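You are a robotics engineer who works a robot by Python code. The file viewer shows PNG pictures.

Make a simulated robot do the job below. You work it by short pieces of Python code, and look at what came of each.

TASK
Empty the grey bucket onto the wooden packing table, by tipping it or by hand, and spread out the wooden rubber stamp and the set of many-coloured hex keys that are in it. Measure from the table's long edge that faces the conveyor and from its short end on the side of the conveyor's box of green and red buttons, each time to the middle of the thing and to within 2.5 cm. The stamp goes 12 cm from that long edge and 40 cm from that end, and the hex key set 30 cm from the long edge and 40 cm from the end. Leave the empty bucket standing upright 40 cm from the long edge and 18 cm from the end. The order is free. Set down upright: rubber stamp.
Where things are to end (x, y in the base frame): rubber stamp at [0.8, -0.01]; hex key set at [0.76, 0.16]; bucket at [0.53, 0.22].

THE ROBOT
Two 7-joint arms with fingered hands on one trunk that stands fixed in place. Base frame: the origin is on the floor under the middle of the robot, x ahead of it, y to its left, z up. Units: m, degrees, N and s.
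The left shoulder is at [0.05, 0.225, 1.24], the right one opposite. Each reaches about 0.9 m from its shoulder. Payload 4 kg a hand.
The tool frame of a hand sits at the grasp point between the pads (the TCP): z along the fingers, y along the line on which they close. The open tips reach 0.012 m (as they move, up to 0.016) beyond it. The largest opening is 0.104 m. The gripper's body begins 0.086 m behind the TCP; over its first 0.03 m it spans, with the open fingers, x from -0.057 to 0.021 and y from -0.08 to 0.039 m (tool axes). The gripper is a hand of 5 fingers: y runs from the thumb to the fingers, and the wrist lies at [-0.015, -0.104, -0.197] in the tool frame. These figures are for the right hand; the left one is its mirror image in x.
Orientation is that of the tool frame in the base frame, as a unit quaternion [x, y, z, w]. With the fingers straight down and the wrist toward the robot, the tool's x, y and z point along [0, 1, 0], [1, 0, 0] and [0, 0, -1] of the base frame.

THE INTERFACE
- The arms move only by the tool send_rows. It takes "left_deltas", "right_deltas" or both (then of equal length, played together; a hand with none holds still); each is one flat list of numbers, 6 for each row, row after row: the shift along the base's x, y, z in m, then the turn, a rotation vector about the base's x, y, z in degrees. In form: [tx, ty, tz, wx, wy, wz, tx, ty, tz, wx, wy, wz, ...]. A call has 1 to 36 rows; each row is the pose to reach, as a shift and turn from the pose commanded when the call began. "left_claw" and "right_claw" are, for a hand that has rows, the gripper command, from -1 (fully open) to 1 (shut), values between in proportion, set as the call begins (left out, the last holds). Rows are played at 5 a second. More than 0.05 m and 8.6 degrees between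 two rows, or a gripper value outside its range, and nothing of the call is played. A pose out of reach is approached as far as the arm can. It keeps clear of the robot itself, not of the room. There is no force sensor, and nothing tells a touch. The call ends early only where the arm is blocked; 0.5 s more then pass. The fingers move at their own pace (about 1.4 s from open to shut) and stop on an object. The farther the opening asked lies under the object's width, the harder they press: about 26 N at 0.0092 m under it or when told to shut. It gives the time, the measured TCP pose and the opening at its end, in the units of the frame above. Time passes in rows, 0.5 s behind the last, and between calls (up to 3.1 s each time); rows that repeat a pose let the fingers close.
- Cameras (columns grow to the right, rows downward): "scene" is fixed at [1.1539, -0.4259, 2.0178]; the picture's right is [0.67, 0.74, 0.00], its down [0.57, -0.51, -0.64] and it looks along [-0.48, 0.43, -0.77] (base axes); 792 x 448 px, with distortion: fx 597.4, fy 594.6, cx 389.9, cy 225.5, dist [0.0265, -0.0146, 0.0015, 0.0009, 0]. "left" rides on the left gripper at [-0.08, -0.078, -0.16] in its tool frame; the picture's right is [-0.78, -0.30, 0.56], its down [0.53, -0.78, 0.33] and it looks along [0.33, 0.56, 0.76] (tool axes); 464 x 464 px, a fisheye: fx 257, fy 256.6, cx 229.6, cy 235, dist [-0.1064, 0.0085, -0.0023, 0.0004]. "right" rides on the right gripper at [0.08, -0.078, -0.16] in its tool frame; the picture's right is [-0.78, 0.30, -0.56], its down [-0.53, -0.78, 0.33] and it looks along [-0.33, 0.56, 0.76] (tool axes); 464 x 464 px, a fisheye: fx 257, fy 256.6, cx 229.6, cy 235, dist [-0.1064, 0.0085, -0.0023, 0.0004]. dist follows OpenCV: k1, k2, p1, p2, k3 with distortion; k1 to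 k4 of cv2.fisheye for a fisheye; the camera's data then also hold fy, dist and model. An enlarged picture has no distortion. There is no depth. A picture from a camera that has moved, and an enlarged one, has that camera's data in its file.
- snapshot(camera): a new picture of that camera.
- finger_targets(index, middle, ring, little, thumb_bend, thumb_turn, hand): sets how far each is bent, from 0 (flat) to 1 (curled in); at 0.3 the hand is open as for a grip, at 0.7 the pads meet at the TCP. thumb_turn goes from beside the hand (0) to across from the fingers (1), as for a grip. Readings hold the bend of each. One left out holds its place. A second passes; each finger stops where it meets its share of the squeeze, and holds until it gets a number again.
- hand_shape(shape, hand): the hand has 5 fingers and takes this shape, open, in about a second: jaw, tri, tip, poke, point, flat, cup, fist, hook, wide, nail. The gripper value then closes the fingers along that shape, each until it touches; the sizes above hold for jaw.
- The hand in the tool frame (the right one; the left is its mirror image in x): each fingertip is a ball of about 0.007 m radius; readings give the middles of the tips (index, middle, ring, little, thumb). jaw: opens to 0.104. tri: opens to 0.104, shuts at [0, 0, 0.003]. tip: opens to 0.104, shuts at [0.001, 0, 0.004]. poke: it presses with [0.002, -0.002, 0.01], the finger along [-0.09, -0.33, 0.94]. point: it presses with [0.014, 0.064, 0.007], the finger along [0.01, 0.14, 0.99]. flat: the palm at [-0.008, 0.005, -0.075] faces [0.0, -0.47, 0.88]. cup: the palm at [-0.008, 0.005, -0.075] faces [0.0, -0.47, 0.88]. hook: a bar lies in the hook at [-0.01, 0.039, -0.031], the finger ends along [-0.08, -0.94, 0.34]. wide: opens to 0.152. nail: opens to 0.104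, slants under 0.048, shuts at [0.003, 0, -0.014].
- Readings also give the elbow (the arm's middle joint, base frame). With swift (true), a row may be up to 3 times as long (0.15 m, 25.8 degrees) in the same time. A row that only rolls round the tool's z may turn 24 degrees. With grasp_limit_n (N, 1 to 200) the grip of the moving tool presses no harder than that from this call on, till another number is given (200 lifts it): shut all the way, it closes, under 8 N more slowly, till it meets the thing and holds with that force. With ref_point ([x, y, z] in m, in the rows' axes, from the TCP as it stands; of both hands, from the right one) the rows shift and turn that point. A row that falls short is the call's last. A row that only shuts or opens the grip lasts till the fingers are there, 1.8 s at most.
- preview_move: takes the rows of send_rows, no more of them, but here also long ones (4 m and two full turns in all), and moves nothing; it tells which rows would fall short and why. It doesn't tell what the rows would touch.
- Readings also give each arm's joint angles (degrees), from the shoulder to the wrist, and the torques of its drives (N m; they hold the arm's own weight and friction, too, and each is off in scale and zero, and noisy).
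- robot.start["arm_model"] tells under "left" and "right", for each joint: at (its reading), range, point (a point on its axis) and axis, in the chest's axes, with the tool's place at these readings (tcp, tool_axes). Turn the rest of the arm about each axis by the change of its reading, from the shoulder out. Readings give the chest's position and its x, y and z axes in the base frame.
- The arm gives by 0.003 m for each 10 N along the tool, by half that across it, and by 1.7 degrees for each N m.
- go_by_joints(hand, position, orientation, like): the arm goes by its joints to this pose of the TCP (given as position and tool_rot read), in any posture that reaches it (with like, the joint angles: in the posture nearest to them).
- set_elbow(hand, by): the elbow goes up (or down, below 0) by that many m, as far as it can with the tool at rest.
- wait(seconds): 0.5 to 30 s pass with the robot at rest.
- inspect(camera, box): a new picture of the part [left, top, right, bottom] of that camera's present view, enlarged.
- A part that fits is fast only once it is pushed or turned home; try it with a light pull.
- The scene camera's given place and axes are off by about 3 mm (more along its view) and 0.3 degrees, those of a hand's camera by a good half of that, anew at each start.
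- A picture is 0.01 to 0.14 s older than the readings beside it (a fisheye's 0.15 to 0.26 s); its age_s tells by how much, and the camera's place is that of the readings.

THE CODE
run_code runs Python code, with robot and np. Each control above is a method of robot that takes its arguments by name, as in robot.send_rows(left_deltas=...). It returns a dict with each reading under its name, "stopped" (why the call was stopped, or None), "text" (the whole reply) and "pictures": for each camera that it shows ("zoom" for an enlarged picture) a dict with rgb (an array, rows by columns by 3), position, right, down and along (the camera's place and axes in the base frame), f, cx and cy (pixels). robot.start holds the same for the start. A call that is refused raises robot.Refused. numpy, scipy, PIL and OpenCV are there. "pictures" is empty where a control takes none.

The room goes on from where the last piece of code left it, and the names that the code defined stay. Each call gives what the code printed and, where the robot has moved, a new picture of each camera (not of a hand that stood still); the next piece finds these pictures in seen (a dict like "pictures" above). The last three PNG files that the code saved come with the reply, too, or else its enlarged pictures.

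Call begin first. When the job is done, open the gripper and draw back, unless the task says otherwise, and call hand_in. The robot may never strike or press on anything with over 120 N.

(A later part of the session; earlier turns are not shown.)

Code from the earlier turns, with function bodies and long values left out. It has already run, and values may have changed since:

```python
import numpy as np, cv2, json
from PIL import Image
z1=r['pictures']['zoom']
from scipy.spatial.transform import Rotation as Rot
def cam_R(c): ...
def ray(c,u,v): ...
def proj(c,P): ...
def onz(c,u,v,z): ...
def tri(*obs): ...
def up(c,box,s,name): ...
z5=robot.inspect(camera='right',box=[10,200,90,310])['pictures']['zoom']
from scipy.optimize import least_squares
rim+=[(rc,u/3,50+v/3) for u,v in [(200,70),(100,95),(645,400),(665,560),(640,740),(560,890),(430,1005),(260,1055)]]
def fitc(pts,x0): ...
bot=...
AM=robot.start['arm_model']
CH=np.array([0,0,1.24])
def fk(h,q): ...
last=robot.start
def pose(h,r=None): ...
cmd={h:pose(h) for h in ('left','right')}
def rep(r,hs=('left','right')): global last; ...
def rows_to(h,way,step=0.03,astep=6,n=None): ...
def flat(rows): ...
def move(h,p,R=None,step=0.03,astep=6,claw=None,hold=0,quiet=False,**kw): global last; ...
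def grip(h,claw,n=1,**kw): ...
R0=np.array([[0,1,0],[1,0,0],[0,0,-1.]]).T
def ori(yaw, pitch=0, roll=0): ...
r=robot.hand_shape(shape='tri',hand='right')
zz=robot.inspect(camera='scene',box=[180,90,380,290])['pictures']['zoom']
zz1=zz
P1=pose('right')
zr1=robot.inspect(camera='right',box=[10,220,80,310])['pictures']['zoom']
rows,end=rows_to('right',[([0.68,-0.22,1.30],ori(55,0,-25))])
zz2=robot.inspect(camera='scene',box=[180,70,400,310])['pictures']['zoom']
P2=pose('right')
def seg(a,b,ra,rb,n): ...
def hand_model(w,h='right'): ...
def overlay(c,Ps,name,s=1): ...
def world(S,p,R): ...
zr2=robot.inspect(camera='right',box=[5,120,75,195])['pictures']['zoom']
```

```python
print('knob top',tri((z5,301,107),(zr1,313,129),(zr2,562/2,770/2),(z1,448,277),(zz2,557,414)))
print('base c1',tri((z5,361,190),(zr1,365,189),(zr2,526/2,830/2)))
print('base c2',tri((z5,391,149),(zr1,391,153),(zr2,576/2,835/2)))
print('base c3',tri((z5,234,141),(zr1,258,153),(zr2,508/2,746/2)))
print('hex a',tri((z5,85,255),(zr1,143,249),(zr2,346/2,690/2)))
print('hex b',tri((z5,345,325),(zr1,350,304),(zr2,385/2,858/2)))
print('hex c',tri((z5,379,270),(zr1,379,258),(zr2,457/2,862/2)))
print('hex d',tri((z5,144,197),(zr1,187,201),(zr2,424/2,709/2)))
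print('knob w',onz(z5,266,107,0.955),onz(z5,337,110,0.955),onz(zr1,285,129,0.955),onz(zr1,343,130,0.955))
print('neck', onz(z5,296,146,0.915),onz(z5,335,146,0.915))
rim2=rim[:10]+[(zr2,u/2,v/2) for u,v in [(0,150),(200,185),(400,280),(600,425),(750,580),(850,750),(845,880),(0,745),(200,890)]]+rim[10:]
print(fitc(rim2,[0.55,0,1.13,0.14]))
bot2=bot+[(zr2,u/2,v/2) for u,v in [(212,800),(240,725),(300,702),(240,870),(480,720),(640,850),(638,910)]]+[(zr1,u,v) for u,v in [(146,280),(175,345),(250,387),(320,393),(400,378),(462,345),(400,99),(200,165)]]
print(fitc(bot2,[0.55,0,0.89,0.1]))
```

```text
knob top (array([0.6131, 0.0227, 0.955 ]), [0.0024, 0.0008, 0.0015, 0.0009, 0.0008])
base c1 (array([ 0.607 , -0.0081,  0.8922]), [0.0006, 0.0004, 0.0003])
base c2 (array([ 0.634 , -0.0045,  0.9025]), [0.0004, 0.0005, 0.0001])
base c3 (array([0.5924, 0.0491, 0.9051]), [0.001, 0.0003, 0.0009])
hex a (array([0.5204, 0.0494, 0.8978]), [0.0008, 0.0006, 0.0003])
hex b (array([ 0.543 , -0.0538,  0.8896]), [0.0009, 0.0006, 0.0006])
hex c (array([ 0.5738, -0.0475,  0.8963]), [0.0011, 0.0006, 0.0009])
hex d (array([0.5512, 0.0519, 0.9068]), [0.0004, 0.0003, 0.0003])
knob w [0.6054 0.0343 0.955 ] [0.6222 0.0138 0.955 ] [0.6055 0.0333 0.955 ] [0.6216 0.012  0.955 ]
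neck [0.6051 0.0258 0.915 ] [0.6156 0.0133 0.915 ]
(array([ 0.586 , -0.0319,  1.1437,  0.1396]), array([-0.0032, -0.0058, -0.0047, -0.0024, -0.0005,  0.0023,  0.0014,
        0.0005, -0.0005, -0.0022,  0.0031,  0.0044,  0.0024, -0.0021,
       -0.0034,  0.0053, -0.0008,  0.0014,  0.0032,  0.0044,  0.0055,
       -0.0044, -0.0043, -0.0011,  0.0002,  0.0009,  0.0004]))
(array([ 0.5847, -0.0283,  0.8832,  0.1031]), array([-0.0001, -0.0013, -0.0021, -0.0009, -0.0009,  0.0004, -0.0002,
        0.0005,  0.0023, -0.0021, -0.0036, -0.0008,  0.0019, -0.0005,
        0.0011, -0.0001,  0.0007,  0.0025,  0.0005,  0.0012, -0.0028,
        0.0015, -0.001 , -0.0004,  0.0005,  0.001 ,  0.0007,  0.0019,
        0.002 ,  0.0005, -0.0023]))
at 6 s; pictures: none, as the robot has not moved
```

```python
BC=np.array([0.585,-0.030])
def wall_clear(W,bc=None):
    bc=BC if bc is None else bc
    r=np.hypot(W[:,0]-bc[0],W[:,1]-bc[1]); z=W[:,2]
    def dseg(a,b):
        a=np.array(a);b=np.array(b);P=np.c_[r,z];t=np.clip((P-a)@(b-a)/((b-a)@(b-a)),0,1)
        return np.linalg.norm(P-(a+t[:,None]*(b-a)),axis=1)
    d=np.minimum(dseg((0.102,0.885),(0.127,1.144)),dseg((0.127,1.144),(0.140,1.144)))
    out=(z<1.144)&(r>0.102+(z-0.885)*0.0965)
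    return np.where(out,-d,d)-W[:,3]
def forearm(pts): return np.array(seg(pts[5],pts[3],0.040,0.05,14))
def ik(h,p,R,q0,ez=None):
    lo,hi=np.array(AM[h]['range']).T; lo=lo+3; hi=hi-3
    def f(q):
        a,B,pts=fk(h,q)
        e=list((a-p)*100)+list(Rot.from_matrix(B@R.T).as_rotvec()*20)
        if ez is not None: e.append((pts[3][2]-ez)*3)
        return e+list((q-q0)*2e-4)
    s=least_squares(f,np.clip(q0,lo+.1,hi-.1),bounds=(lo,hi),max_nfev=60)
    a,B,pts=fk(h,s.x)
    return s.x,np.linalg.norm(a-p)+0.2*Rot.from_matrix(B@R.T).magnitude(),pts
KN=np.array([0.613,0.022,0.946])
for h in ('right','left'):
    S=hand_model(0.05,h); res=[]
    for yaw in range(-180,180,15):
        for pitch in (0,10,15,20):
            best=None
            for roll in range(-30,31,5):
                R=ori(yaw,pitch,roll); c=wall_clear(world(S,KN,R)).min()
                if best is None or c>best[0]: best=(round(c,3),yaw,pitch,roll)
            res.append(best)
    print(h)
    for i in range(0,len(res),4): print([tuple(float(x) for x in b) for b in res[i:i+4]])
```

```text
right
[(-0.045, -180.0, 0.0, -10.0), (-0.012, -180.0, 10.0, -15.0), (0.004, -180.0, 15.0, -10.0), (0.009, -180.0, 20.0, -15.0)]
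[(-0.05, -165.0, 0.0, -15.0), (-0.023, -165.0, 10.0, -10.0), (-0.005, -165.0, 15.0, -10.0), (0.008, -165.0, 20.0, -10.0)]
[(-0.059, -150.0, 0.0, -10.0), (-0.028, -150.0, 10.0, -5.0), (-0.013, -150.0, 15.0, -5.0), (0.004, -150.0, 20.0, -5.0)]
[(-0.065, -135.0, 0.0, -5.0), (-0.032, -135.0, 10.0, 0.0), (-0.019, -135.0, 15.0, 0.0), (-0.003, -135.0, 20.0, 0.0)]
[(-0.068, -120.0, 0.0, 0.0), (-0.034, -120.0, 10.0, 0.0), (-0.022, -120.0, 15.0, 0.0), (-0.007, -120.0, 20.0, 5.0)]
[(-0.066, -105.0, 0.0, 0.0), (-0.032, -105.0, 10.0, 5.0), (-0.019, -105.0, 15.0, 5.0), (-0.007, -105.0, 20.0, 5.0)]
[(-0.06, -90.0, 0.0, 5.0), (-0.03, -90.0, 10.0, 5.0), (-0.018, -90.0, 15.0, 10.0), (-0.0, -90.0, 20.0, 10.0)]
[(-0.054, -75.0, 0.0, 10.0), (-0.027, -75.0, 10.0, 10.0), (-0.013, -75.0, 15.0, 15.0), (0.005, -75.0, 20.0, 15.0)]
[(-0.051, -60.0, 0.0, 10.0), (-0.018, -60.0, 10.0, 15.0), (-0.001, -60.0, 15.0, 15.0), (0.01, -60.0, 20.0, 20.0)]
[(-0.039, -45.0, 0.0, 10.0), (-0.008, -45.0, 10.0, 20.0), (0.009, -45.0, 15.0, 20.0), (0.025, -45.0, 20.0, 20.0)]
[(-0.024, -30.0, 0.0, 15.0), (0.007, -30.0, 10.0, 20.0), (0.017, -30.0, 15.0, 20.0), (0.015, -30.0, 20.0, 25.0)]
[(-0.012, -15.0, 0.0, 20.0), (0.01, -15.0, 10.0, 25.0), (0.008, -15.0, 15.0, 25.0), (0.006, -15.0, 20.0, 30.0)]
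[(-0.0, 0.0, 0.0, 20.0), (0.003, 0.0, 10.0, 25.0), (0.001, 0.0, 15.0, 30.0), (-0.002, 0.0, 20.0, 30.0)]
[(0.002, 15.0, 0.0, 20.0), (-0.003, 15.0, 10.0, 30.0), (-0.006, 15.0, 15.0, 30.0), (-0.009, 15.0, 20.0, 30.0)]
[(-0.003, 30.0, 0.0, 20.0), (-0.009, 30.0, 10.0, 25.0), (-0.011, 30.0, 15.0, 30.0), (-0.014, 30.0, 20.0, 30.0)]
[(-0.006, 45.0, 0.0, 20.0), (-0.012, 45.0, 10.0, 25.0), (-0.015, 45.0, 15.0, 25.0), (-0.017, 45.0, 20.0, 25.0)]
[(-0.008, 60.0, 0.0, 5.0), (-0.014, 60.0, 10.0, 0.0), (-0.017, 60.0, 15.0, 10.0), (-0.019, 60.0, 20.0, 10.0)]
[(-0.007, 75.0, 0.0, -10.0), (-0.013, 75.0, 10.0, -15.0), (-0.016, 75.0, 15.0, -15.0), (-0.018, 75.0, 20.0, -10.0)]
[(-0.004, 90.0, 0.0, -15.0), (-0.011, 90.0, 10.0, -15.0), (-0.014, 90.0, 15.0, -15.0), (-0.016, 90.0, 20.0, -15.0)]
[(-0.0, 105.0, 0.0, -15.0), (-0.006, 105.0, 10.0, -20.0), (-0.009, 105.0, 15.0, -20.0), (-0.011, 105.0, 20.0, -20.0)]
[(0.001, 120.0, 0.0, -15.0), (0.0, 120.0, 10.0, -20.0), (-0.002, 120.0, 15.0, -20.0), (-0.005, 120.0, 20.0, -20.0)]
[(-0.007, 135.0, 0.0, -15.0), (0.001, 135.0, 10.0, -20.0), (-0.001, 135.0, 15.0, -20.0), (-0.0, 135.0, 20.0, -25.0)]
[(-0.02, 150.0, 0.0, -20.0), (0.002, 150.0, 10.0, -20.0), (0.002, 150.0, 15.0, -20.0), (0.001, 150.0, 20.0, -20.0)]
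[(-0.035, 165.0, 0.0, -20.0), (0.001, 165.0, 10.0, -15.0), (0.003, 165.0, 15.0, -15.0), (0.006, 165.0, 20.0, -20.0)]
left
[(-0.05, -180.0, 0.0, -10.0), (-0.015, -180.0, 10.0, -15.0), (-0.0, -180.0, 15.0, -15.0), (0.014, -180.0, 20.0, -20.0)]
[(-0.052, -165.0, 0.0, -10.0), (-0.024, -165.0, 10.0, -10.0), (-0.01, -165.0, 15.0, -15.0), (0.008, -165.0, 20.0, -15.0)]
[(-0.059, -150.0, 0.0, -5.0), (-0.029, -150.0, 10.0, -5.0), (-0.016, -150.0, 15.0, -10.0), (-0.001, -150.0, 20.0, -10.0)]
[(-0.065, -135.0, 0.0, 0.0), (-0.032, -135.0, 10.0, -5.0), (-0.021, -135.0, 15.0, -5.0), (-0.007, -135.0, 20.0, -10.0)]
[(-0.068, -120.0, 0.0, 0.0), (-0.034, -120.0, 10.0, -5.0), (-0.022, -120.0, 15.0, -5.0), (-0.006, -120.0, 20.0, -5.0)]
[(-0.066, -105.0, 0.0, 5.0), (-0.032, -105.0, 10.0, 0.0), (-0.019, -105.0, 15.0, 0.0), (-0.003, -105.0, 20.0, 0.0)]
[(-0.06, -90.0, 0.0, 10.0), (-0.029, -90.0, 10.0, 5.0), (-0.014, -90.0, 15.0, 5.0), (0.001, -90.0, 20.0, 5.0)]
[(-0.053, -75.0, 0.0, 10.0), (-0.024, -75.0, 10.0, 10.0), (-0.007, -75.0, 15.0, 10.0), (0.007, -75.0, 20.0, 5.0)]
[(-0.045, -60.0, 0.0, 10.0), (-0.015, -60.0, 10.0, 15.0), (0.002, -60.0, 15.0, 10.0), (0.007, -60.0, 20.0, 10.0)]
[(-0.039, -45.0, 0.0, 20.0), (-0.002, -45.0, 10.0, 15.0), (0.005, -45.0, 15.0, 15.0), (0.005, -45.0, 20.0, 20.0)]
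[(-0.024, -30.0, 0.0, 20.0), (0.001, -30.0, 10.0, 15.0), (0.003, -30.0, 15.0, 20.0), (0.002, -30.0, 20.0, 20.0)]
[(-0.008, -15.0, 0.0, 20.0), (0.002, -15.0, 10.0, 20.0), (-0.0, -15.0, 15.0, 20.0), (0.0, -15.0, 20.0, 25.0)]
[(0.0, 0.0, 0.0, 15.0), (0.0, 0.0, 10.0, 20.0), (-0.002, 0.0, 15.0, 20.0), (-0.003, 0.0, 20.0, 20.0)]
[(0.001, 15.0, 0.0, 15.0), (-0.004, 15.0, 10.0, 20.0), (-0.007, 15.0, 15.0, 20.0), (-0.01, 15.0, 20.0, 20.0)]
[(-0.004, 30.0, 0.0, 15.0), (-0.01, 30.0, 10.0, 15.0), (-0.012, 30.0, 15.0, 20.0), (-0.015, 30.0, 20.0, 15.0)]
[(-0.007, 45.0, 0.0, 10.0), (-0.013, 45.0, 10.0, 15.0), (-0.016, 45.0, 15.0, 15.0), (-0.018, 45.0, 20.0, 15.0)]
[(-0.008, 60.0, 0.0, 0.0), (-0.014, 60.0, 10.0, 0.0), (-0.017, 60.0, 15.0, 5.0), (-0.019, 60.0, 20.0, 10.0)]
[(-0.007, 75.0, 0.0, -20.0), (-0.013, 75.0, 10.0, -25.0), (-0.015, 75.0, 15.0, -25.0), (-0.018, 75.0, 20.0, -20.0)]
[(-0.004, 90.0, 0.0, -20.0), (-0.01, 90.0, 10.0, -25.0), (-0.012, 90.0, 15.0, -30.0), (-0.015, 90.0, 20.0, -25.0)]
[(0.001, 105.0, 0.0, -20.0), (-0.004, 105.0, 10.0, -30.0), (-0.007, 105.0, 15.0, -30.0), (-0.01, 105.0, 20.0, -30.0)]
[(0.002, 120.0, 0.0, -15.0), (0.002, 120.0, 10.0, -30.0), (-0.001, 120.0, 15.0, -30.0), (-0.004, 120.0, 20.0, -30.0)]
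[(-0.009, 135.0, 0.0, -20.0), (0.01, 135.0, 10.0, -25.0), (0.008, 135.0, 15.0, -30.0), (0.004, 135.0, 20.0, -30.0)]
[(-0.022, 150.0, 0.0, -15.0), (0.01, 150.0, 10.0, -20.0), (0.015, 150.0, 15.0, -25.0), (0.013, 150.0, 20.0, -25.0)]
[(-0.036, 165.0, 0.0, -15.0), (-0.004, 165.0, 10.0, -20.0), (0.013, 165.0, 15.0, -20.0), (0.023, 165.0, 20.0, -20.0)]
at 6 s; pictures: none, as the robot has not moved
```

```python
qn=np.array(last['right_joint angles'])
S=hand_model(0.05)
for yaw,pitch,roll in [(-30,12,20),(-35,15,20),(-40,18,20),(-20,8,22),(-10,4,22)]:
    R=ori(yaw,pitch,roll); c=wall_clear(world(S,KN,R))
    print(yaw,pitch,roll,'hand',c.min().round(3),S[c.argmin()])
    for ez in (1.1,1.2,1.25,1.3,1.35):
        q,e,pts=ik('right',KN,R,np.array([80,40,-60,80,60,-60,60.]),ez)
        print('  ',ez,q.round(0),round(e,4),pts[3],pts[5],'fore',wall_clear(forearm(pts)).min().round(3))
```

```text
-30 12 20 hand 0.014 [-0.015 -0.104 -0.197  0.044]
   1.1 [ 65.  17. -71.  88.  38. -82.  99.] 0.0 [ 0.3597 -0.3111  1.1   ] [ 0.5164 -0.0232  1.1426] fore -0.275
   1.2 [ 84.  19. -97.  88.  54. -68. 113.] 0.0 [ 0.3848 -0.321   1.1999] [ 0.5164 -0.0232  1.1426] fore -0.027
   1.25 [  93.   17. -110.   88.   61.  -60.  118.] 0.0 [ 0.3902 -0.3093  1.2499] [ 0.5164 -0.0232  1.1426] fore -0.016
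   1.3 [ 102.   13. -123.   88.   68.  -51.  124.] 0.0 [ 0.3902 -0.2852  1.2999] [ 0.5164 -0.0232  1.1426] fore -0.004
   1.35 [ 111.    5. -137.   88.   76.  -39.  129.] 0.0 [ 0.3825 -0.2433  1.3498] [ 0.5164 -0.0232  1.1426] fore 0.004
-35 15 20 hand 0.019 [-0.015 -0.104 -0.197  0.044]
   1.1 [ 65.  17. -70.  87.  40. -84. 102.] 0.0 [ 0.3608 -0.3072  1.1   ] [ 0.5215 -0.0219  1.1454] fore -0.271
   1.2 [ 84.  19. -97.  87.  56. -69. 115.] 0.0 [ 0.3856 -0.3183  1.1999] [ 0.5215 -0.0219  1.1454] fore -0.025
   1.25 [  93.   17. -110.   87.   64.  -61.  120.] 0.0 [ 0.3907 -0.3069  1.2499] [ 0.5215 -0.0219  1.1454] fore -0.012
   1.3 [ 102.   12. -123.   87.   71.  -52.  125.] 0.0 [ 0.3905 -0.2831  1.2999] [ 0.5215 -0.0219  1.1454] fore -0.0
   1.35 [ 111.    5. -137.   87.   81.  -40.  129.] 0.0 [ 0.3826 -0.2414  1.3498] [ 0.5215 -0.0219  1.1454] fore 0.009
-40 18 20 hand 0.023 [ 0.01   0.05  -0.034  0.01 ]
   1.1 [ 65.  16. -70.  86.  41. -85. 105.] 0.0 [ 0.3615 -0.3043  1.1   ] [ 0.5263 -0.0217  1.1475] fore -0.268
   1.2 [ 84.  18. -96.  86.  59. -70. 118.] 0.0 [ 0.3861 -0.3165  1.1999] [ 0.5263 -0.0217  1.1475] fore -0.023
   1.25 [  93.   16. -109.   86.   66.  -62.  123.] 0.0 [ 0.3911 -0.3055  1.2499] [ 0.5263 -0.0217  1.1475] fore -0.008
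   1.3 [ 102.   12. -123.   86.   75.  -52.  127.] 0.0 [ 0.3907 -0.2819  1.2999] [ 0.5263 -0.0217  1.1475] fore 0.003
   1.35 [ 111.    5. -137.   86.   85.  -40.  130.] 0.0 [ 0.3826 -0.2402  1.3498] [ 0.5263 -0.0217  1.1475] fore 0.013
-20 8 22 hand 0.007 [-0.015 -0.104 -0.197  0.044]
   1.1 [ 64.  20. -73.  91.  38. -75.  93.] 0.0 [ 0.3543 -0.3284  1.1   ] [ 0.51   -0.0389  1.135 ] fore -0.291
   1.2 [ 84.  22. -99.  91.  50. -62. 107.] 0.0 [ 0.3802 -0.3359  1.1999] [ 0.5101 -0.0389  1.135 ] fore -0.036
   1.25 [  93.   19. -112.   91.   56.  -54.  114.] 0.0 [ 0.3864 -0.3232  1.2499] [ 0.5101 -0.0389  1.135 ] fore -0.025
   1.3 [ 102.   15. -124.   91.   61.  -45.  121.] 0.0 [ 0.3877 -0.298   1.2998] [ 0.5101 -0.0389  1.135 ] fore -0.015
   1.35 [ 111.    7. -138.   91.   66.  -34.  130.] 0.0 [ 0.3816 -0.255   1.3497] [ 0.5101 -0.0389  1.135 ] fore -0.008
-10 4 22 hand 0.002 [-0.015 -0.104 -0.197  0.044]
   1.1 [ 64.  22. -73.  92.  38. -69.  85.] 0.0 [ 0.3502 -0.34    1.1   ] [ 0.5083 -0.0512  1.1296] fore -0.303
   1.2 [  84.   23. -100.   92.   48.  -56.  100.] 0.0 [ 0.3766 -0.3461  1.1999] [ 0.5083 -0.0512  1.1296] fore -0.04
   1.25 [  93.   21. -113.   92.   52.  -49.  108.] 0.0 [ 0.3835 -0.3327  1.2499] [ 0.5083 -0.0512  1.1296] fore -0.029
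   1.3 [ 102.   16. -126.   92.   56.  -40.  117.] 0.0 [ 0.3857 -0.3067  1.2998] [ 0.5083 -0.0512  1.1296] fore -0.023
   1.35 [ 111.    8. -139.   92.   57.  -30.  129.] 0.0 [ 0.3809 -0.2624  1.3497] [ 0.5083 -0.0512  1.1296] fore -0.016
at 6 s; pictures: none, as the robot has not moved
```

```python
_,_,pts=fk('right',last['right_joint angles'])
overlay(seen['scene'],np.r_[forearm(pts),[list(pts[4])+[0.005]],[list(pts[3])+[0.005]]],'a.png',2)
def elbow_max(h,W,zmax=1.37):
    sh=np.array([0.05,0.225 if h=='left' else -0.225,1.24]); d=W-sh; D=np.linalg.norm(d); n=d/D
    L1,L2=0.3505,0.3305
    a=(L1**2-L2**2+D*D)/(2*D); rad=np.sqrt(max(L1**2-a*a,0))
    upv=np.array([0,0,1.])-n*n[2]; upv/=np.linalg.norm(upv); side=np.cross(n,upv)*(1 if h=='right' else -1)
    ang=np.radians(28)
    return sh+n*a+rad*(upv*np.cos(ang)+side*np.sin(ang))
def total(h,p,R,w,bc=None):
    S=hand_model(w,h); Wd=world(S,p,R); wr=Wd[0,:3]; e=elbow_max(h,wr)
    F=np.array(seg(wr,e,0.040,0.05,14))
    return wall_clear(Wd,bc).min(),wall_clear(F,bc).min(),e
HX=np.array([0.547,0.0,0.0]); hd=np.array([-0.0226,0.102,0]); hd/=np.linalg.norm(hd)
for h in ('right','left'):
  for yaw in (12.5,192.5):
    for pitch in (0,5,10,15,20,25):
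        best=None
        for roll in range(-30,31,5):
          for s in (-0.02,-0.01,0,0.01):
            p=HX+hd*s; p[2]=0.897+pitch*0.0003
            a,b,e=total(h,p,ori(yaw,pitch,roll),0.055)
            if best is None or min(a,b)>best[0]: best=(min(a,b),a,b,roll,s,e[2])
        print(h,yaw,pitch,np.round(best,3))
print('stamp')
for h in ('right','left'):
    res=[]
    for yaw in range(-180,180,10):
        for pitch in (10,15,20,25):
            for roll in range(-30,31,5):
                a,b,e=total(h,KN,ori(yaw,pitch,roll),0.05); res.append((min(a,b),a,b,yaw,pitch,roll,e[2]))
    res=np.array(res)
    for pitch in (10,15,20,25):
        x=res[res[:,4]==pitch]; print(h,x[np.argsort(-x[:,0])[:2]].round(3))
```

```text
right 12.5 0 [-0.06  -0.058 -0.06   5.     0.     1.37 ]
right 12.5 5 [-0.043 -0.043 -0.043  0.    -0.02   1.374]
right 12.5 10 [-0.032 -0.032 -0.032  0.    -0.02   1.374]
right 12.5 15 [-0.02  -0.016 -0.02   5.    -0.01   1.371]
right 12.5 20 [-0.006 -0.006 -0.004  5.    -0.01   1.366]
right 12.5 25 [ 0.003  0.01   0.003  5.    -0.02   1.359]
right 192.5 0 [-0.004 -0.    -0.004 -5.    -0.02   1.237]
right 192.5 5 [ 0.008  0.008  0.012 -5.    -0.02   1.269]
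right 192.5 10 [ 0.005  0.005  0.021 -5.    -0.02   1.294]
right 192.5 15 [ 0.003  0.003  0.025 -5.    -0.02   1.315]
right 192.5 20 [ 0.001  0.001  0.025 -5.    -0.02   1.332]
right 192.5 25 [-0.001 -0.001  0.021 -5.    -0.02   1.347]
left 12.5 0 [-0.056 -0.056 -0.055 10.    -0.02   1.351]
left 12.5 5 [-0.042 -0.039 -0.042  5.    -0.02   1.359]
left 12.5 10 [-0.029 -0.027 -0.029 15.     0.     1.351]
left 12.5 15 [-0.014 -0.013 -0.014 10.    -0.01   1.353]
left 12.5 20 [-0.003  0.002 -0.003  5.    -0.02   1.353]
left 12.5 25 [ 0.006  0.008  0.006 15.     0.01   1.34 ]
left 192.5 0 [-0.024 -0.017 -0.024  0.    -0.02   1.224]
left 192.5 5 [-0.008 -0.003 -0.008 -5.    -0.01   1.248]
left 192.5 10 [ 0.003  0.005  0.003 -5.    -0.02   1.267]
left 192.5 15 [  0.003   0.003   0.009 -10.     -0.02    1.273]
left 192.5 20 [  0.002   0.002   0.009 -15.     -0.02    1.275]
left 192.5 25 [  0.      0.      0.003 -20.     -0.02    1.273]
stamp
right [[  0.007   0.007   0.007 -10.     10.     20.      1.378]
 [  0.006   0.006   0.018 -10.     10.     15.      1.378]]
right [[  0.013   0.017   0.013 -30.     15.     20.      1.379]
 [  0.011   0.014   0.011 -40.     15.     20.      1.38 ]]
right [[  0.019   0.022   0.019 -40.     20.     20.      1.378]
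 [  0.017   0.02    0.017 -50.     20.     20.      1.379]]
right [[  0.023   0.027   0.023 -50.     25.     20.      1.377]
 [  0.02    0.024   0.02  -60.     25.     20.      1.378]]
left [[  0.011   0.011   0.023 140.     10.    -20.      1.278]
 [  0.01    0.01    0.014 150.     10.    -20.      1.252]]
left [[  0.018   0.018   0.022 160.     15.    -20.      1.263]
 [  0.015   0.015   0.019 150.     15.    -25.      1.279]]
left [[  0.024   0.024   0.028 170.     20.    -20.      1.273]
 [  0.02    0.02    0.024 160.     20.    -25.      1.283]]
left [[   0.025    0.025    0.033 -180.      25.     -20.       1.281]
 [   0.024    0.024    0.036  170.      25.     -20.       1.298]]
at 6 s; pictures: a.png
```

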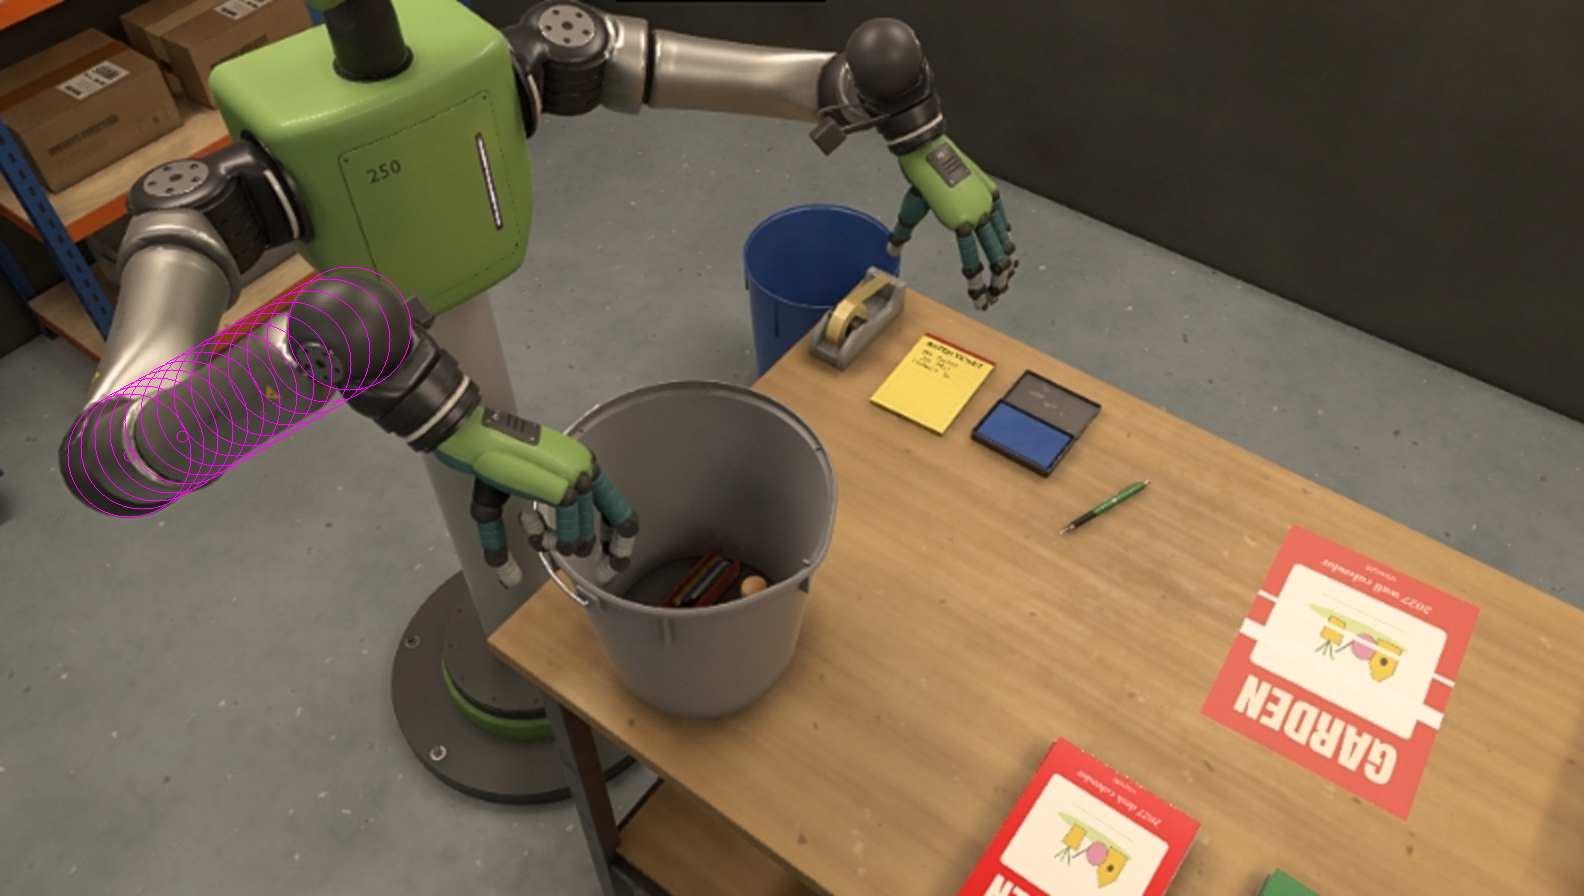

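```python
def rz(a): return Rot.from_euler('z',a,degrees=True).as_matrix()
off=np.array([0.547-0.585,0.030,0])
for bc in (np.array([0.585,-0.03]),np.array([0.533,0.218])):
  for h in ('right','left'):
    print(bc,h)
    for a in range(-180,180,30):
        out=[]
        for fl in (0,180):
            best=None
            for pitch in (0,5,10,14):
              for roll in range(-20,21,10):
                for s in (-0.025,-0.01,0.005):
                    p=np.r_[bc,0]+rz(a)@(off+hd*s); p[2]=0.897+pitch*0.0003
                    A,B,e=total(h,p,ori(12.5+a+fl,pitch,roll),0.055,bc)
                    if best is None or min(A,B)>best[0]: best=(min(A,B),A,B,(12.5+a+fl+180)%360-180,pitch,roll,s)
            out.append(np.round(best,3))
        print(a,*out)
```

```text
[ 0.585 -0.03 ] right
-180 [  -0.008   -0.008   -0.004 -167.5     14.      10.      -0.01 ] [ 0.003  0.004  0.003 12.5   14.     0.    -0.025]
-150 [  -0.008   -0.008   -0.004 -137.5     14.      10.      -0.01 ] [ 0.004  0.004  0.005 42.5   14.     0.    -0.025]
-120 [  -0.008   -0.008   -0.004 -107.5     14.      10.      -0.01 ] [ 0.004  0.004  0.01  72.5   14.     0.    -0.025]
-90 [ -0.008  -0.008  -0.004 -77.5    14.     10.     -0.01 ] [  0.006   0.006   0.007 102.5    10.      0.     -0.025]
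-60 [ -0.011  -0.008  -0.011 -47.5    14.     10.     -0.01 ] [  0.006   0.006   0.014 132.5    10.      0.     -0.025]
-30 [ -0.017  -0.016  -0.017 -17.5    14.     10.      0.005] [  0.008   0.009   0.008 162.5     5.      0.     -0.025]
0 [-0.021 -0.02  -0.021 12.5   14.     0.    -0.025] [   0.009    0.009    0.013 -167.5      5.       0.      -0.025]
30 [-0.026 -0.02  -0.026 42.5   14.     0.    -0.025] [   0.009    0.009    0.017 -137.5      5.       0.      -0.025]
60 [-0.025 -0.02  -0.025 72.5   14.     0.    -0.025] [   0.009    0.009    0.014 -107.5      5.       0.      -0.025]
90 [ -0.014  -0.013  -0.014 102.5    14.     10.     -0.025] [  0.006   0.006   0.01  -77.5    10.      0.     -0.025]
120 [ -0.008  -0.008  -0.004 132.5    14.     10.     -0.01 ] [  0.004   0.004   0.008 -47.5    14.      0.     -0.025]
150 [ -0.008  -0.008  -0.004 162.5    14.     10.     -0.01 ] [  0.004   0.004   0.004 -17.5    14.      0.     -0.025]
[ 0.585 -0.03 ] left
-180 [  -0.015   -0.015   -0.015 -167.5     14.      10.      -0.01 ] [ 0.003  0.003  0.006 12.5   14.     0.    -0.025]
-150 [  -0.007   -0.006   -0.007 -137.5     14.      10.       0.005] [ 0.003  0.003  0.01  42.5   14.     0.    -0.025]
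-120 [  -0.015   -0.014   -0.015 -107.5     14.       0.      -0.01 ] [ 0.003  0.003  0.012 72.5   14.     0.    -0.025]
-90 [ -0.026  -0.008  -0.026 -77.5    14.      0.     -0.025] [  0.004   0.005   0.004 102.5    14.    -10.     -0.025]
-60 [ -0.028  -0.027  -0.028 -47.5    14.     10.     -0.025] [  0.005   0.007   0.005 132.5    10.    -10.     -0.025]
-30 [ -0.025  -0.015  -0.025 -17.5    14.     10.     -0.01 ] [  0.005   0.005   0.009 162.5    14.    -10.     -0.025]
0 [-0.017 -0.015 -0.017 12.5   14.    10.    -0.01 ] [   0.005    0.005    0.006 -167.5     14.     -10.      -0.025]
30 [-0.011 -0.006 -0.011 42.5   14.    10.     0.005] [   0.004    0.005    0.004 -137.5     14.     -10.      -0.025]
60 [-0.006 -0.006 -0.002 72.5   14.    10.     0.005] [   0.003    0.003    0.006 -107.5     14.       0.      -0.025]
90 [ -0.006  -0.006  -0.002 102.5    14.     10.      0.005] [  0.003   0.003   0.003 -77.5    14.      0.     -0.025]
120 [ -0.01   -0.008  -0.01  132.5    14.      0.     -0.025] [  0.003   0.003   0.003 -47.5    14.      0.     -0.025]
150 [ -0.032  -0.008  -0.032 162.5    14.      0.     -0.025] [  0.003   0.003   0.004 -17.5    14.      0.     -0.025]
[0.533 0.218] right
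-180 [  -0.037   -0.02    -0.037 -167.5     14.       0.      -0.025] [ -0.016  -0.004  -0.016  12.5    14.    -10.     -0.025]
-150 [  -0.036   -0.032   -0.036 -137.5     14.       0.      -0.01 ] [ -0.017  -0.004  -0.017  42.5    14.    -10.     -0.025]
-120 [  -0.035   -0.032   -0.035 -107.5     14.       0.      -0.01 ] [ -0.018  -0.004  -0.018  72.5    14.    -10.     -0.025]
-90 [ -0.04   -0.032  -0.04  -77.5    14.      0.     -0.01 ] [ -0.019  -0.004  -0.019 102.5    14.    -10.     -0.025]
-60 [ -0.028  -0.02   -0.028 -47.5    14.      0.     -0.025] [ -0.018  -0.004  -0.018 132.5    14.    -10.     -0.025]
-30 [ -0.025  -0.02   -0.025 -17.5    14.      0.     -0.025] [ -0.026  -0.004  -0.026 162.5    14.    -10.     -0.025]
0 [-0.028 -0.02  -0.028 12.5   14.     0.    -0.025] [  -0.034   -0.034   -0.031 -167.5     14.     -20.      -0.025]
30 [-0.033 -0.032 -0.033 42.5   14.     0.    -0.01 ] [  -0.04     0.006   -0.04  -137.5     10.       0.      -0.025]
60 [-0.036 -0.02  -0.036 72.5   14.     0.    -0.025] [  -0.02    -0.013   -0.02  -107.5     14.       0.       0.005]
90 [ -0.03   -0.02   -0.03  102.5    14.      0.     -0.025] [ -0.017   0.004  -0.017 -77.5    14.      0.     -0.025]
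120 [ -0.032  -0.032  -0.032 132.5    14.      0.     -0.01 ] [ -0.016  -0.002  -0.016 -47.5    14.      0.     -0.01 ]
150 [ -0.04   -0.027  -0.04  162.5    10.     10.     -0.025] [ -0.015   0.001  -0.015 -17.5    14.    -10.     -0.01 ]
[0.533 0.218] left
-180 [  -0.006   -0.006   -0.002 -167.5     14.      10.       0.005] [  0.005   0.005   0.006  12.5    14.    -10.     -0.025]
-150 [  -0.006   -0.006   -0.002 -137.5     14.      10.       0.005] [  0.005   0.005   0.008  42.5    14.    -10.     -0.025]
-120 [  -0.006   -0.006   -0.002 -107.5     14.      10.       0.005] [  0.007   0.01    0.007  72.5     5.    -10.     -0.025]
-90 [ -0.013  -0.008  -0.013 -77.5    14.      0.     -0.025] [  0.01    0.01    0.015 102.5     5.    -10.     -0.025]
-60 [ -0.02   -0.015  -0.02  -47.5    14.     10.     -0.01 ] [  0.01    0.01    0.015 132.5     5.    -10.     -0.025]
-30 [ -0.017  -0.015  -0.017 -17.5    14.     10.     -0.01 ] [  0.01    0.01    0.015 162.5     5.    -10.     -0.025]
0 [-0.014 -0.006 -0.014 12.5   14.    10.     0.005] [   0.01     0.01     0.015 -167.5      5.     -10.      -0.025]
30 [-0.006 -0.006 -0.005 42.5   14.    10.     0.005] [   0.01     0.01     0.015 -137.5      5.     -10.      -0.025]
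60 [-0.006 -0.006 -0.002 72.5   14.    10.     0.005] [   0.01     0.01     0.015 -107.5      5.     -10.      -0.025]
90 [ -0.006  -0.006  -0.002 102.5    14.     10.      0.005] [  0.007   0.007   0.018 -77.5    10.    -10.     -0.025]
120 [ -0.006  -0.006  -0.002 132.5    14.     10.      0.005] [  0.005   0.007   0.005 -47.5    10.    -10.     -0.025]
150 [ -0.006  -0.006  -0.002 162.5    14.     10.      0.005] [  0.005   0.005   0.009 -17.5    14.    -10.     -0.025]
at 6 s; pictures: none, as the robot has not moved
```

```python
RS=ori(-40,19,20)
for z in (1.2,1.15,1.1,1.05,1.0,0.97,0.946):
    print(z,np.round(total('right',np.array([0.613,0.022,z]),RS,0.05)[:2],3))
rows,end=rows_to('right',[([0.61,0.015,1.21],RS)])
print(robot.preview_move(right_deltas=flat(rows))['text'])
move('right',[0.61,0.015,1.21],RS)
r=robot.set_elbow(hand='right',by=0.2); rep(r,('right',)); print(r['text'][:300])
```

```text
1.2 [0.063 0.227]
1.15 [0.045 0.18 ]
1.1 [0.037 0.133]
1.05 [0.032 0.089]
1.0 [0.027 0.052]
0.97 [0.025 0.033]
0.946 [0.022 0.018]
every row is in reach
right fingertips at the last pose, as now bent (base frame): [[0.641, 0.006, 1.199], [0.631, -0.006, 1.194], [0.591, -0.023, 1.253], [0.584, -0.035, 1.255], [0.583, 0.035, 1.218]]
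t 10.5 stopped None
right [0.61   0.0148 1.2109] err [ 0.  -0.2  0.9] ang 0.2 w 0.0513 q [90.5, 13.3, -60.6, 81.2, 62.0, -104.0, 101.0] elb [0.3933, -0.2894, 1.2539] tq [21.82, -1.1, 6.92, 0.4, -0.46, 0.54, 0.01]
t 12.3 stopped None
right [0.6108 0.0151 1.2096] err [ 0.8  0.1 -0.4] ang 0.3 w 0.0513 q [130.4, 12.7, -121.1, 81.2, 111.1, -62.8, 103.5] elb [0.3176, -0.2825, 1.4568] tq [19.12, 1.48, 5.53, -4.05, -0.47, 0.42, 0.04]
time: 12.3
left_position: [0.5672, 0.3209, 1.1897]
left_tool_rot: [0.674, 0.739, 0.0, 0.001]
left_gripper_width: 0.1033
left_shape: jaw
left_bend: [0.3, 0.3, 0.3, 0.3, 0.3, 0.97]
left_fingertips: [[-0.005, 0.0584, 0.0021], [0.0119, 0.0583, 0.0041], [0.0285, 0.0601, 0.0008], [0.0425, 0.0573, -0.0182]
at 12 s; pictures: scene, right
```

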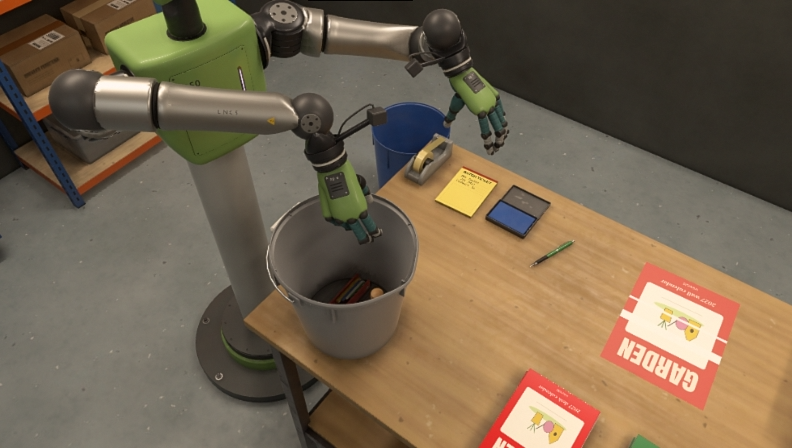

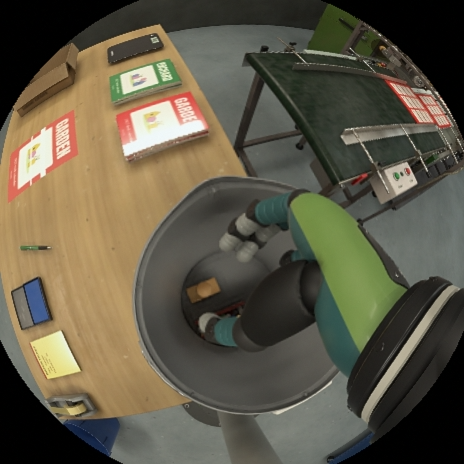

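```python
def status(h='right',bc=None):
    p,R=pose(h); _,_,pts=fk(h,last[h+'_joint angles'])
    S=hand_model(last[h+'_gripper_width'],h); c=wall_clear(world(S,p,R),bc)
    print('clear hand %.3f'%c.min(),S[c.argmin()],'fore %.3f'%wall_clear(forearm(pts),bc).min())
def look(cam,P,half=30):
    c=robot.snapshot(camera=cam)['pictures'][cam]; u,v=proj(c,P)[0]; H,W=c['rgb'].shape[:2]
    box=[int(max(0,u-half)),int(max(0,v-half)),int(min(W,u+half)),int(min(H,v+half))]
    return robot.inspect(camera=cam,box=box)['pictures']['zoom']
za=look('right',KN,40)
move('right',[0.61,0.018,1.06],step=0.02); status()
zb=look('right',KN,40)
print(proj(za,[0.613,0.022,0.957]),proj(zb,[0.613,0.022,0.957]))
```

```text
t 14.3 stopped None
right [0.6104 0.0192 1.0589] err [ 0.4  1.2 -1.1] ang 0.3 w 0.0513 q [116.6, 13.1, -123.7, 88.4, 92.2, -53.5, 118.0] elb [0.3634, -0.287, 1.3836] tq [20.82, 1.28, 6.16, -2.53, -0.56, 0.37, 0.14]
clear hand 0.036 [ 0.01    0.0504 -0.034   0.01  ] fore 0.096
[[246.4819 217.0621]] [[248.3282 218.0593]]
at 14 s; pictures: scene, right, 023_zoom.png, 026_zoom.png
```

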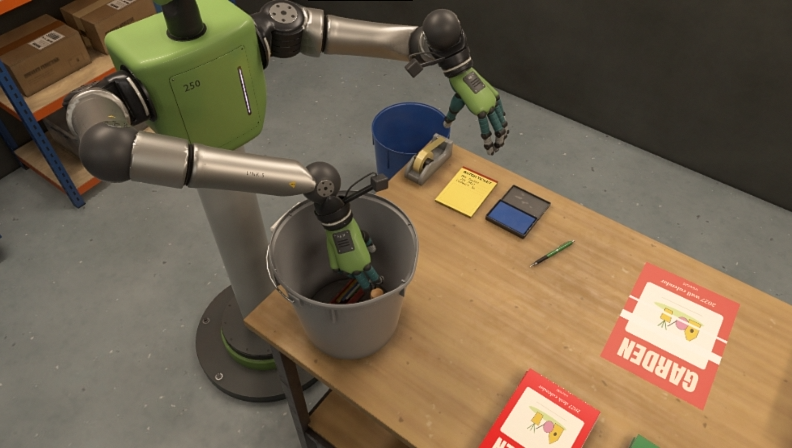

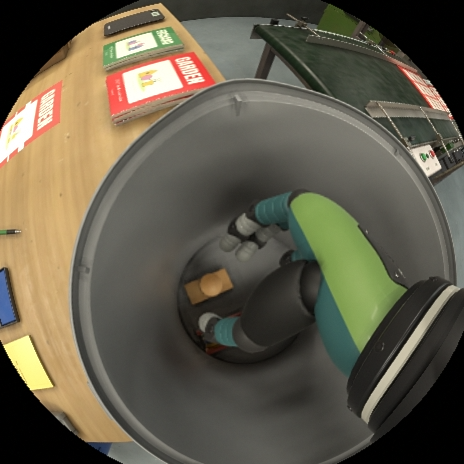

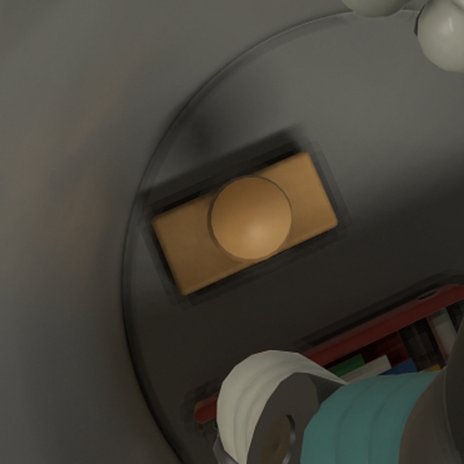

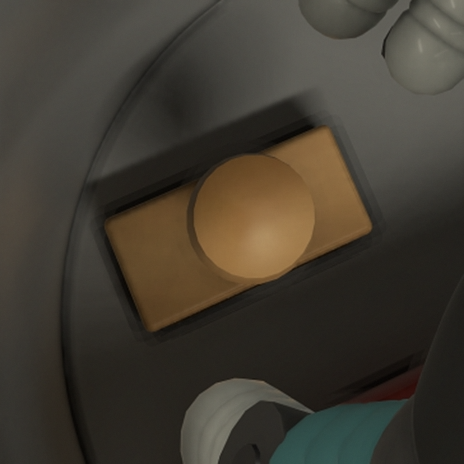

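```python
print(onz(za,251,217,0.953),onz(zb,254,216,0.953),[onz(zb,u,v,0.901) for u,v in [(105,220),(150,332),(372,229),(327,126)]])
KN=np.array([0.6125,0.021,0.946])
RS=ori(-33,15,20)
move('right',[0.6125,0.021,0.985],RS,step=0.015,astep=2); status()
zc=look('right',KN,60)
zs=robot.inspect(camera='scene',box=[260,170,430,330])['pictures']['zoom']
```

```text
[0.6128 0.0204 0.953 ] [0.6133 0.0204 0.953 ] [array([0.6216, 0.0535, 0.901 ]), array([0.5923, 0.0472, 0.901 ]), array([ 0.6056, -0.0129,  0.901 ]), array([ 0.634 , -0.0068,  0.901 ])]
t 15.9 stopped None
right [0.6123 0.022  0.9854] err [-0.2  1.   0.4] ang 0.4 w 0.0513 q [106.3, 13.5, -122.1, 88.1, 76.9, -51.8, 120.1] elb [0.3843, -0.2874, 1.3261] tq [21.17, 0.22, 6.45, -2.1, -0.46, 0.28, 0.09]
clear hand 0.023 [ 0.01    0.0504 -0.034   0.01  ] fore 0.031
at 16 s; pictures: scene, right, 030_zoom.png, 031_zoom.png
```

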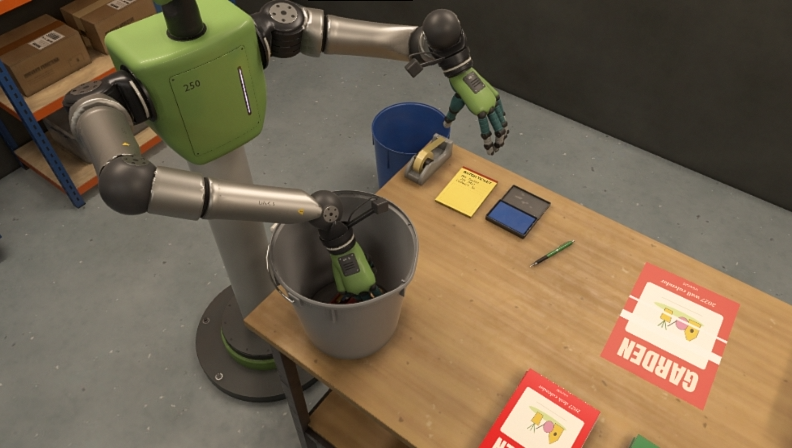

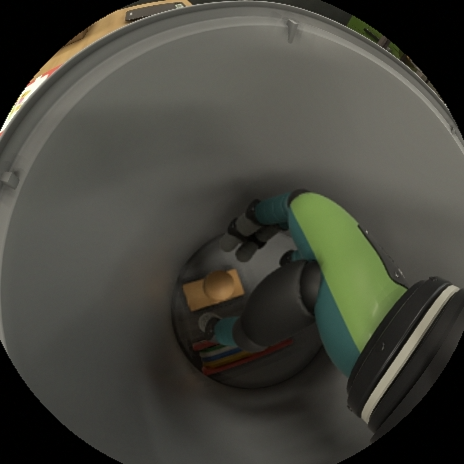

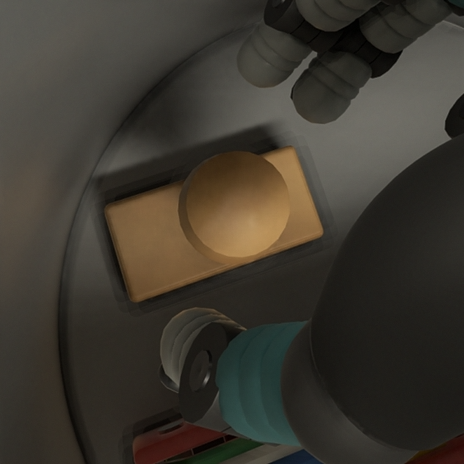

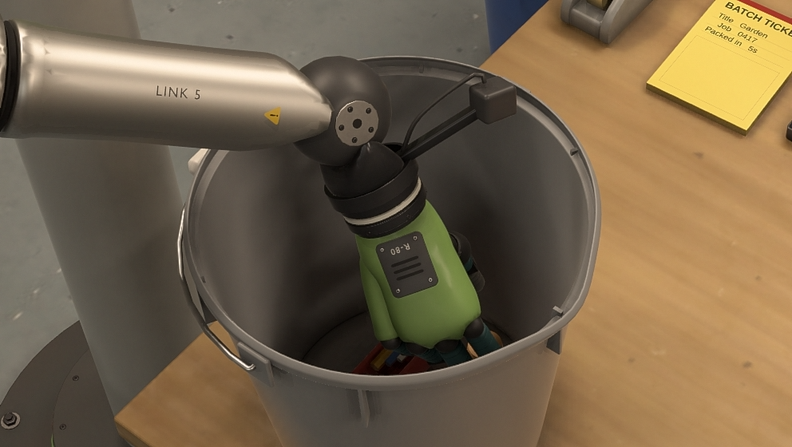

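```python
r=robot.set_elbow(hand='right',by=0.07); rep(r,('right',)); status()
move('right',[0.613,0.020,0.947],step=0.008); status()
zd=look('right',KN,50)
zs=robot.inspect(camera='scene',box=[260,170,430,330])['pictures']['zoom']
```

```text
t 17.1 stopped None
right [0.6122 0.0223 0.985 ] err [-0.3  1.3  0. ] ang 0.4 w 0.0513 q [118.8, 2.1, -142.3, 88.2, 92.7, -34.0, 122.7] elb [0.3628, -0.2289, 1.394] tq [20.85, 2.75, 4.95, -3.63, -0.44, 0.15, 0.03]
clear hand 0.023 [ 0.01    0.0504 -0.034   0.01  ] fore 0.036
t 18.5 stopped None
right [0.613  0.0211 0.9467] err [ 0.   1.1 -0.3] ang 0.4 w 0.0513 q [110.7, 5.6, -137.1, 86.7, 81.6, -38.5, 126.4] elb [0.381, -0.2461, 1.3489] tq [21.9, 1.05, 4.79, -3.0, -0.49, 0.22, 0.21]
clear hand 0.019 [ 0.01    0.0504 -0.034   0.01  ] fore 0.010
at 19 s; pictures: scene, right, 036_zoom.png, 037_zoom.png
```

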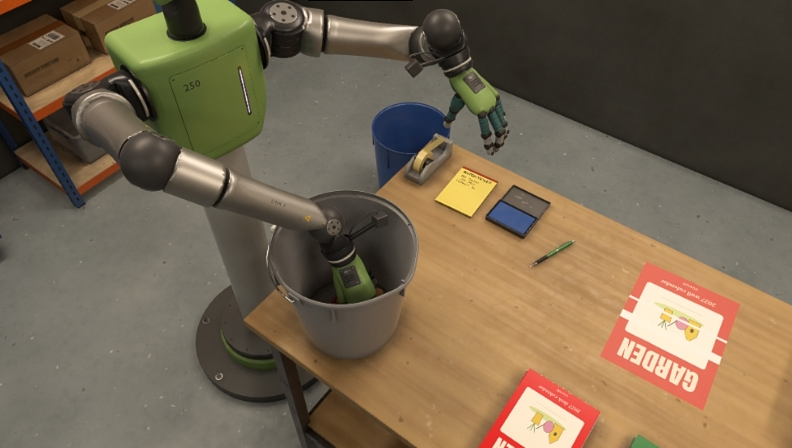

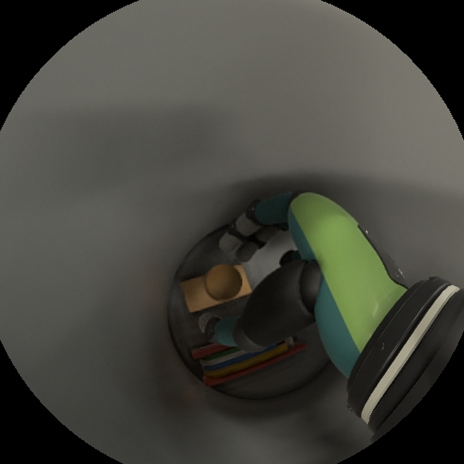

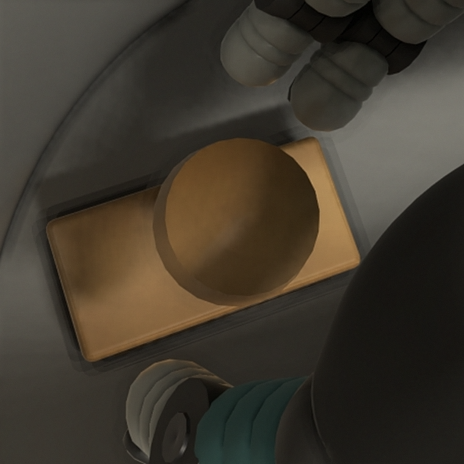

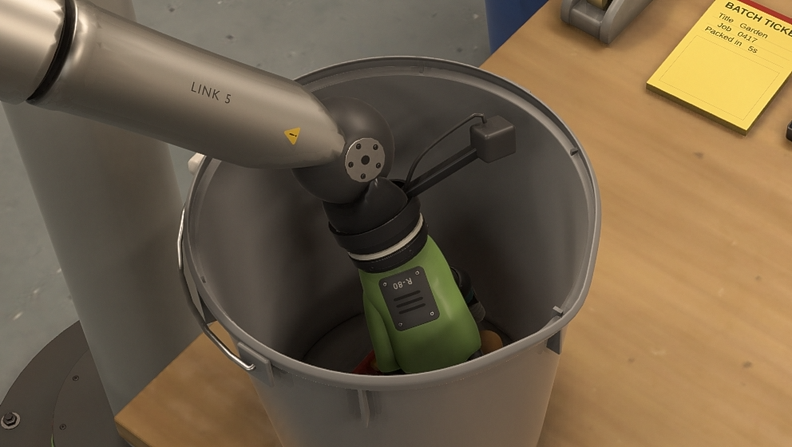

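```python
print(tri((za,251,217),(zb,254,216),(zc,238,204),(zd,242,216),(z5,301,107),(zr1,313,129)))
for z in (0.945,0.95,0.955):
    print(z,[round(float(np.linalg.norm(onz(c,*a,z)-onz(c,*b,z))),4) for c,a,b in [(za,(211,217),(291,217)),(zb,(193,216),(315,216)),(zc,(186,204),(290,204)),(zd,(165,216),(319,216))]])
grip('right',0.42,grasp_limit_n=6)
ze=look('right',KN,50)
```

```text
(array([0.6124, 0.0219, 0.9611]), [0.0012, 0.0011, 0.0011, 0.0016, 0.0008, 0.0004])
0.945 [0.0268, 0.0274, 0.0279, 0.0278]
0.95 [0.0265, 0.027, 0.0273, 0.0271]
0.955 [0.0262, 0.0265, 0.0267, 0.0264]
t 19.9 stopped None
right [0.6128 0.021  0.9468] err [-0.2  1.  -0.2] ang 0.4 w 0.0302 q [110.8, 5.6, -137.2, 86.7, 81.6, -38.4, 126.4] elb [0.3812, -0.2473, 1.3506] tq [21.77, 1.32, 5.36, -2.88, -0.44, 0.14, 0.08]
bend [0.59, 0.59, 0.95, 0.96, 0.58, 1.0] tips [[0.0095, 0.0221, 0.0043], [-0.0092, 0.0216, 0.0037], [-0.0254, -0.0076, -0.0547], [-0.0363, -0.0083, -0.0617], [-0.0001, -0.0229, 0.0027]]
at 20 s; pictures: scene, right, 041_zoom.png
```

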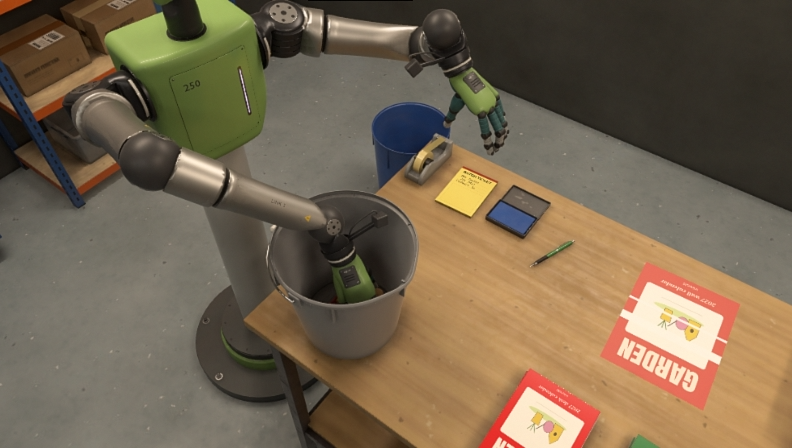

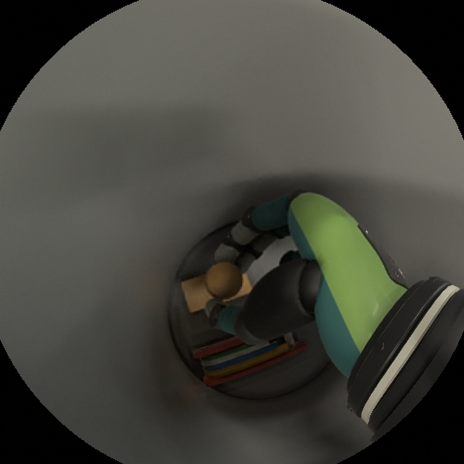

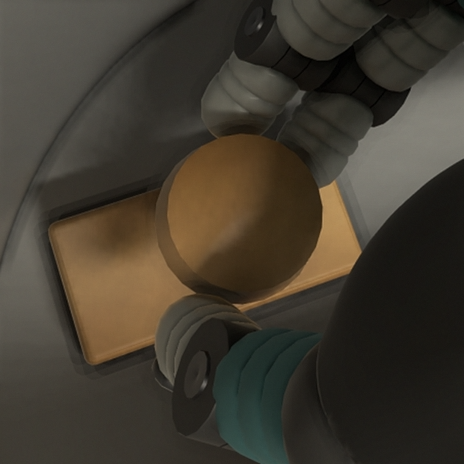

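```python
grip('right',1.0,n=3,grasp_limit_n=6)
ze=look('right',KN,50)
```

```text
t 21.2 stopped None
right [0.6129 0.0209 0.9467] err [-0.1  0.9 -0.3] ang 0.4 w 0.0203 q [110.8, 5.6, -137.2, 86.7, 81.6, -38.4, 126.5] elb [0.3812, -0.2473, 1.3506] tq [21.83, 1.08, 5.27, -2.49, -0.46, 0.21, 0.09]
bend [0.62, 0.63, 0.98, 1.0, 0.61, 1.0] tips [[0.0096, 0.0172, 0.0043], [-0.0077, 0.016, 0.0038], [-0.0255, -0.0072, -0.0596], [-0.0359, -0.0081, -0.0674], [-0.0001, -0.0197, 0.003]]
at 21 s; pictures: scene, right, 045_zoom.png
```

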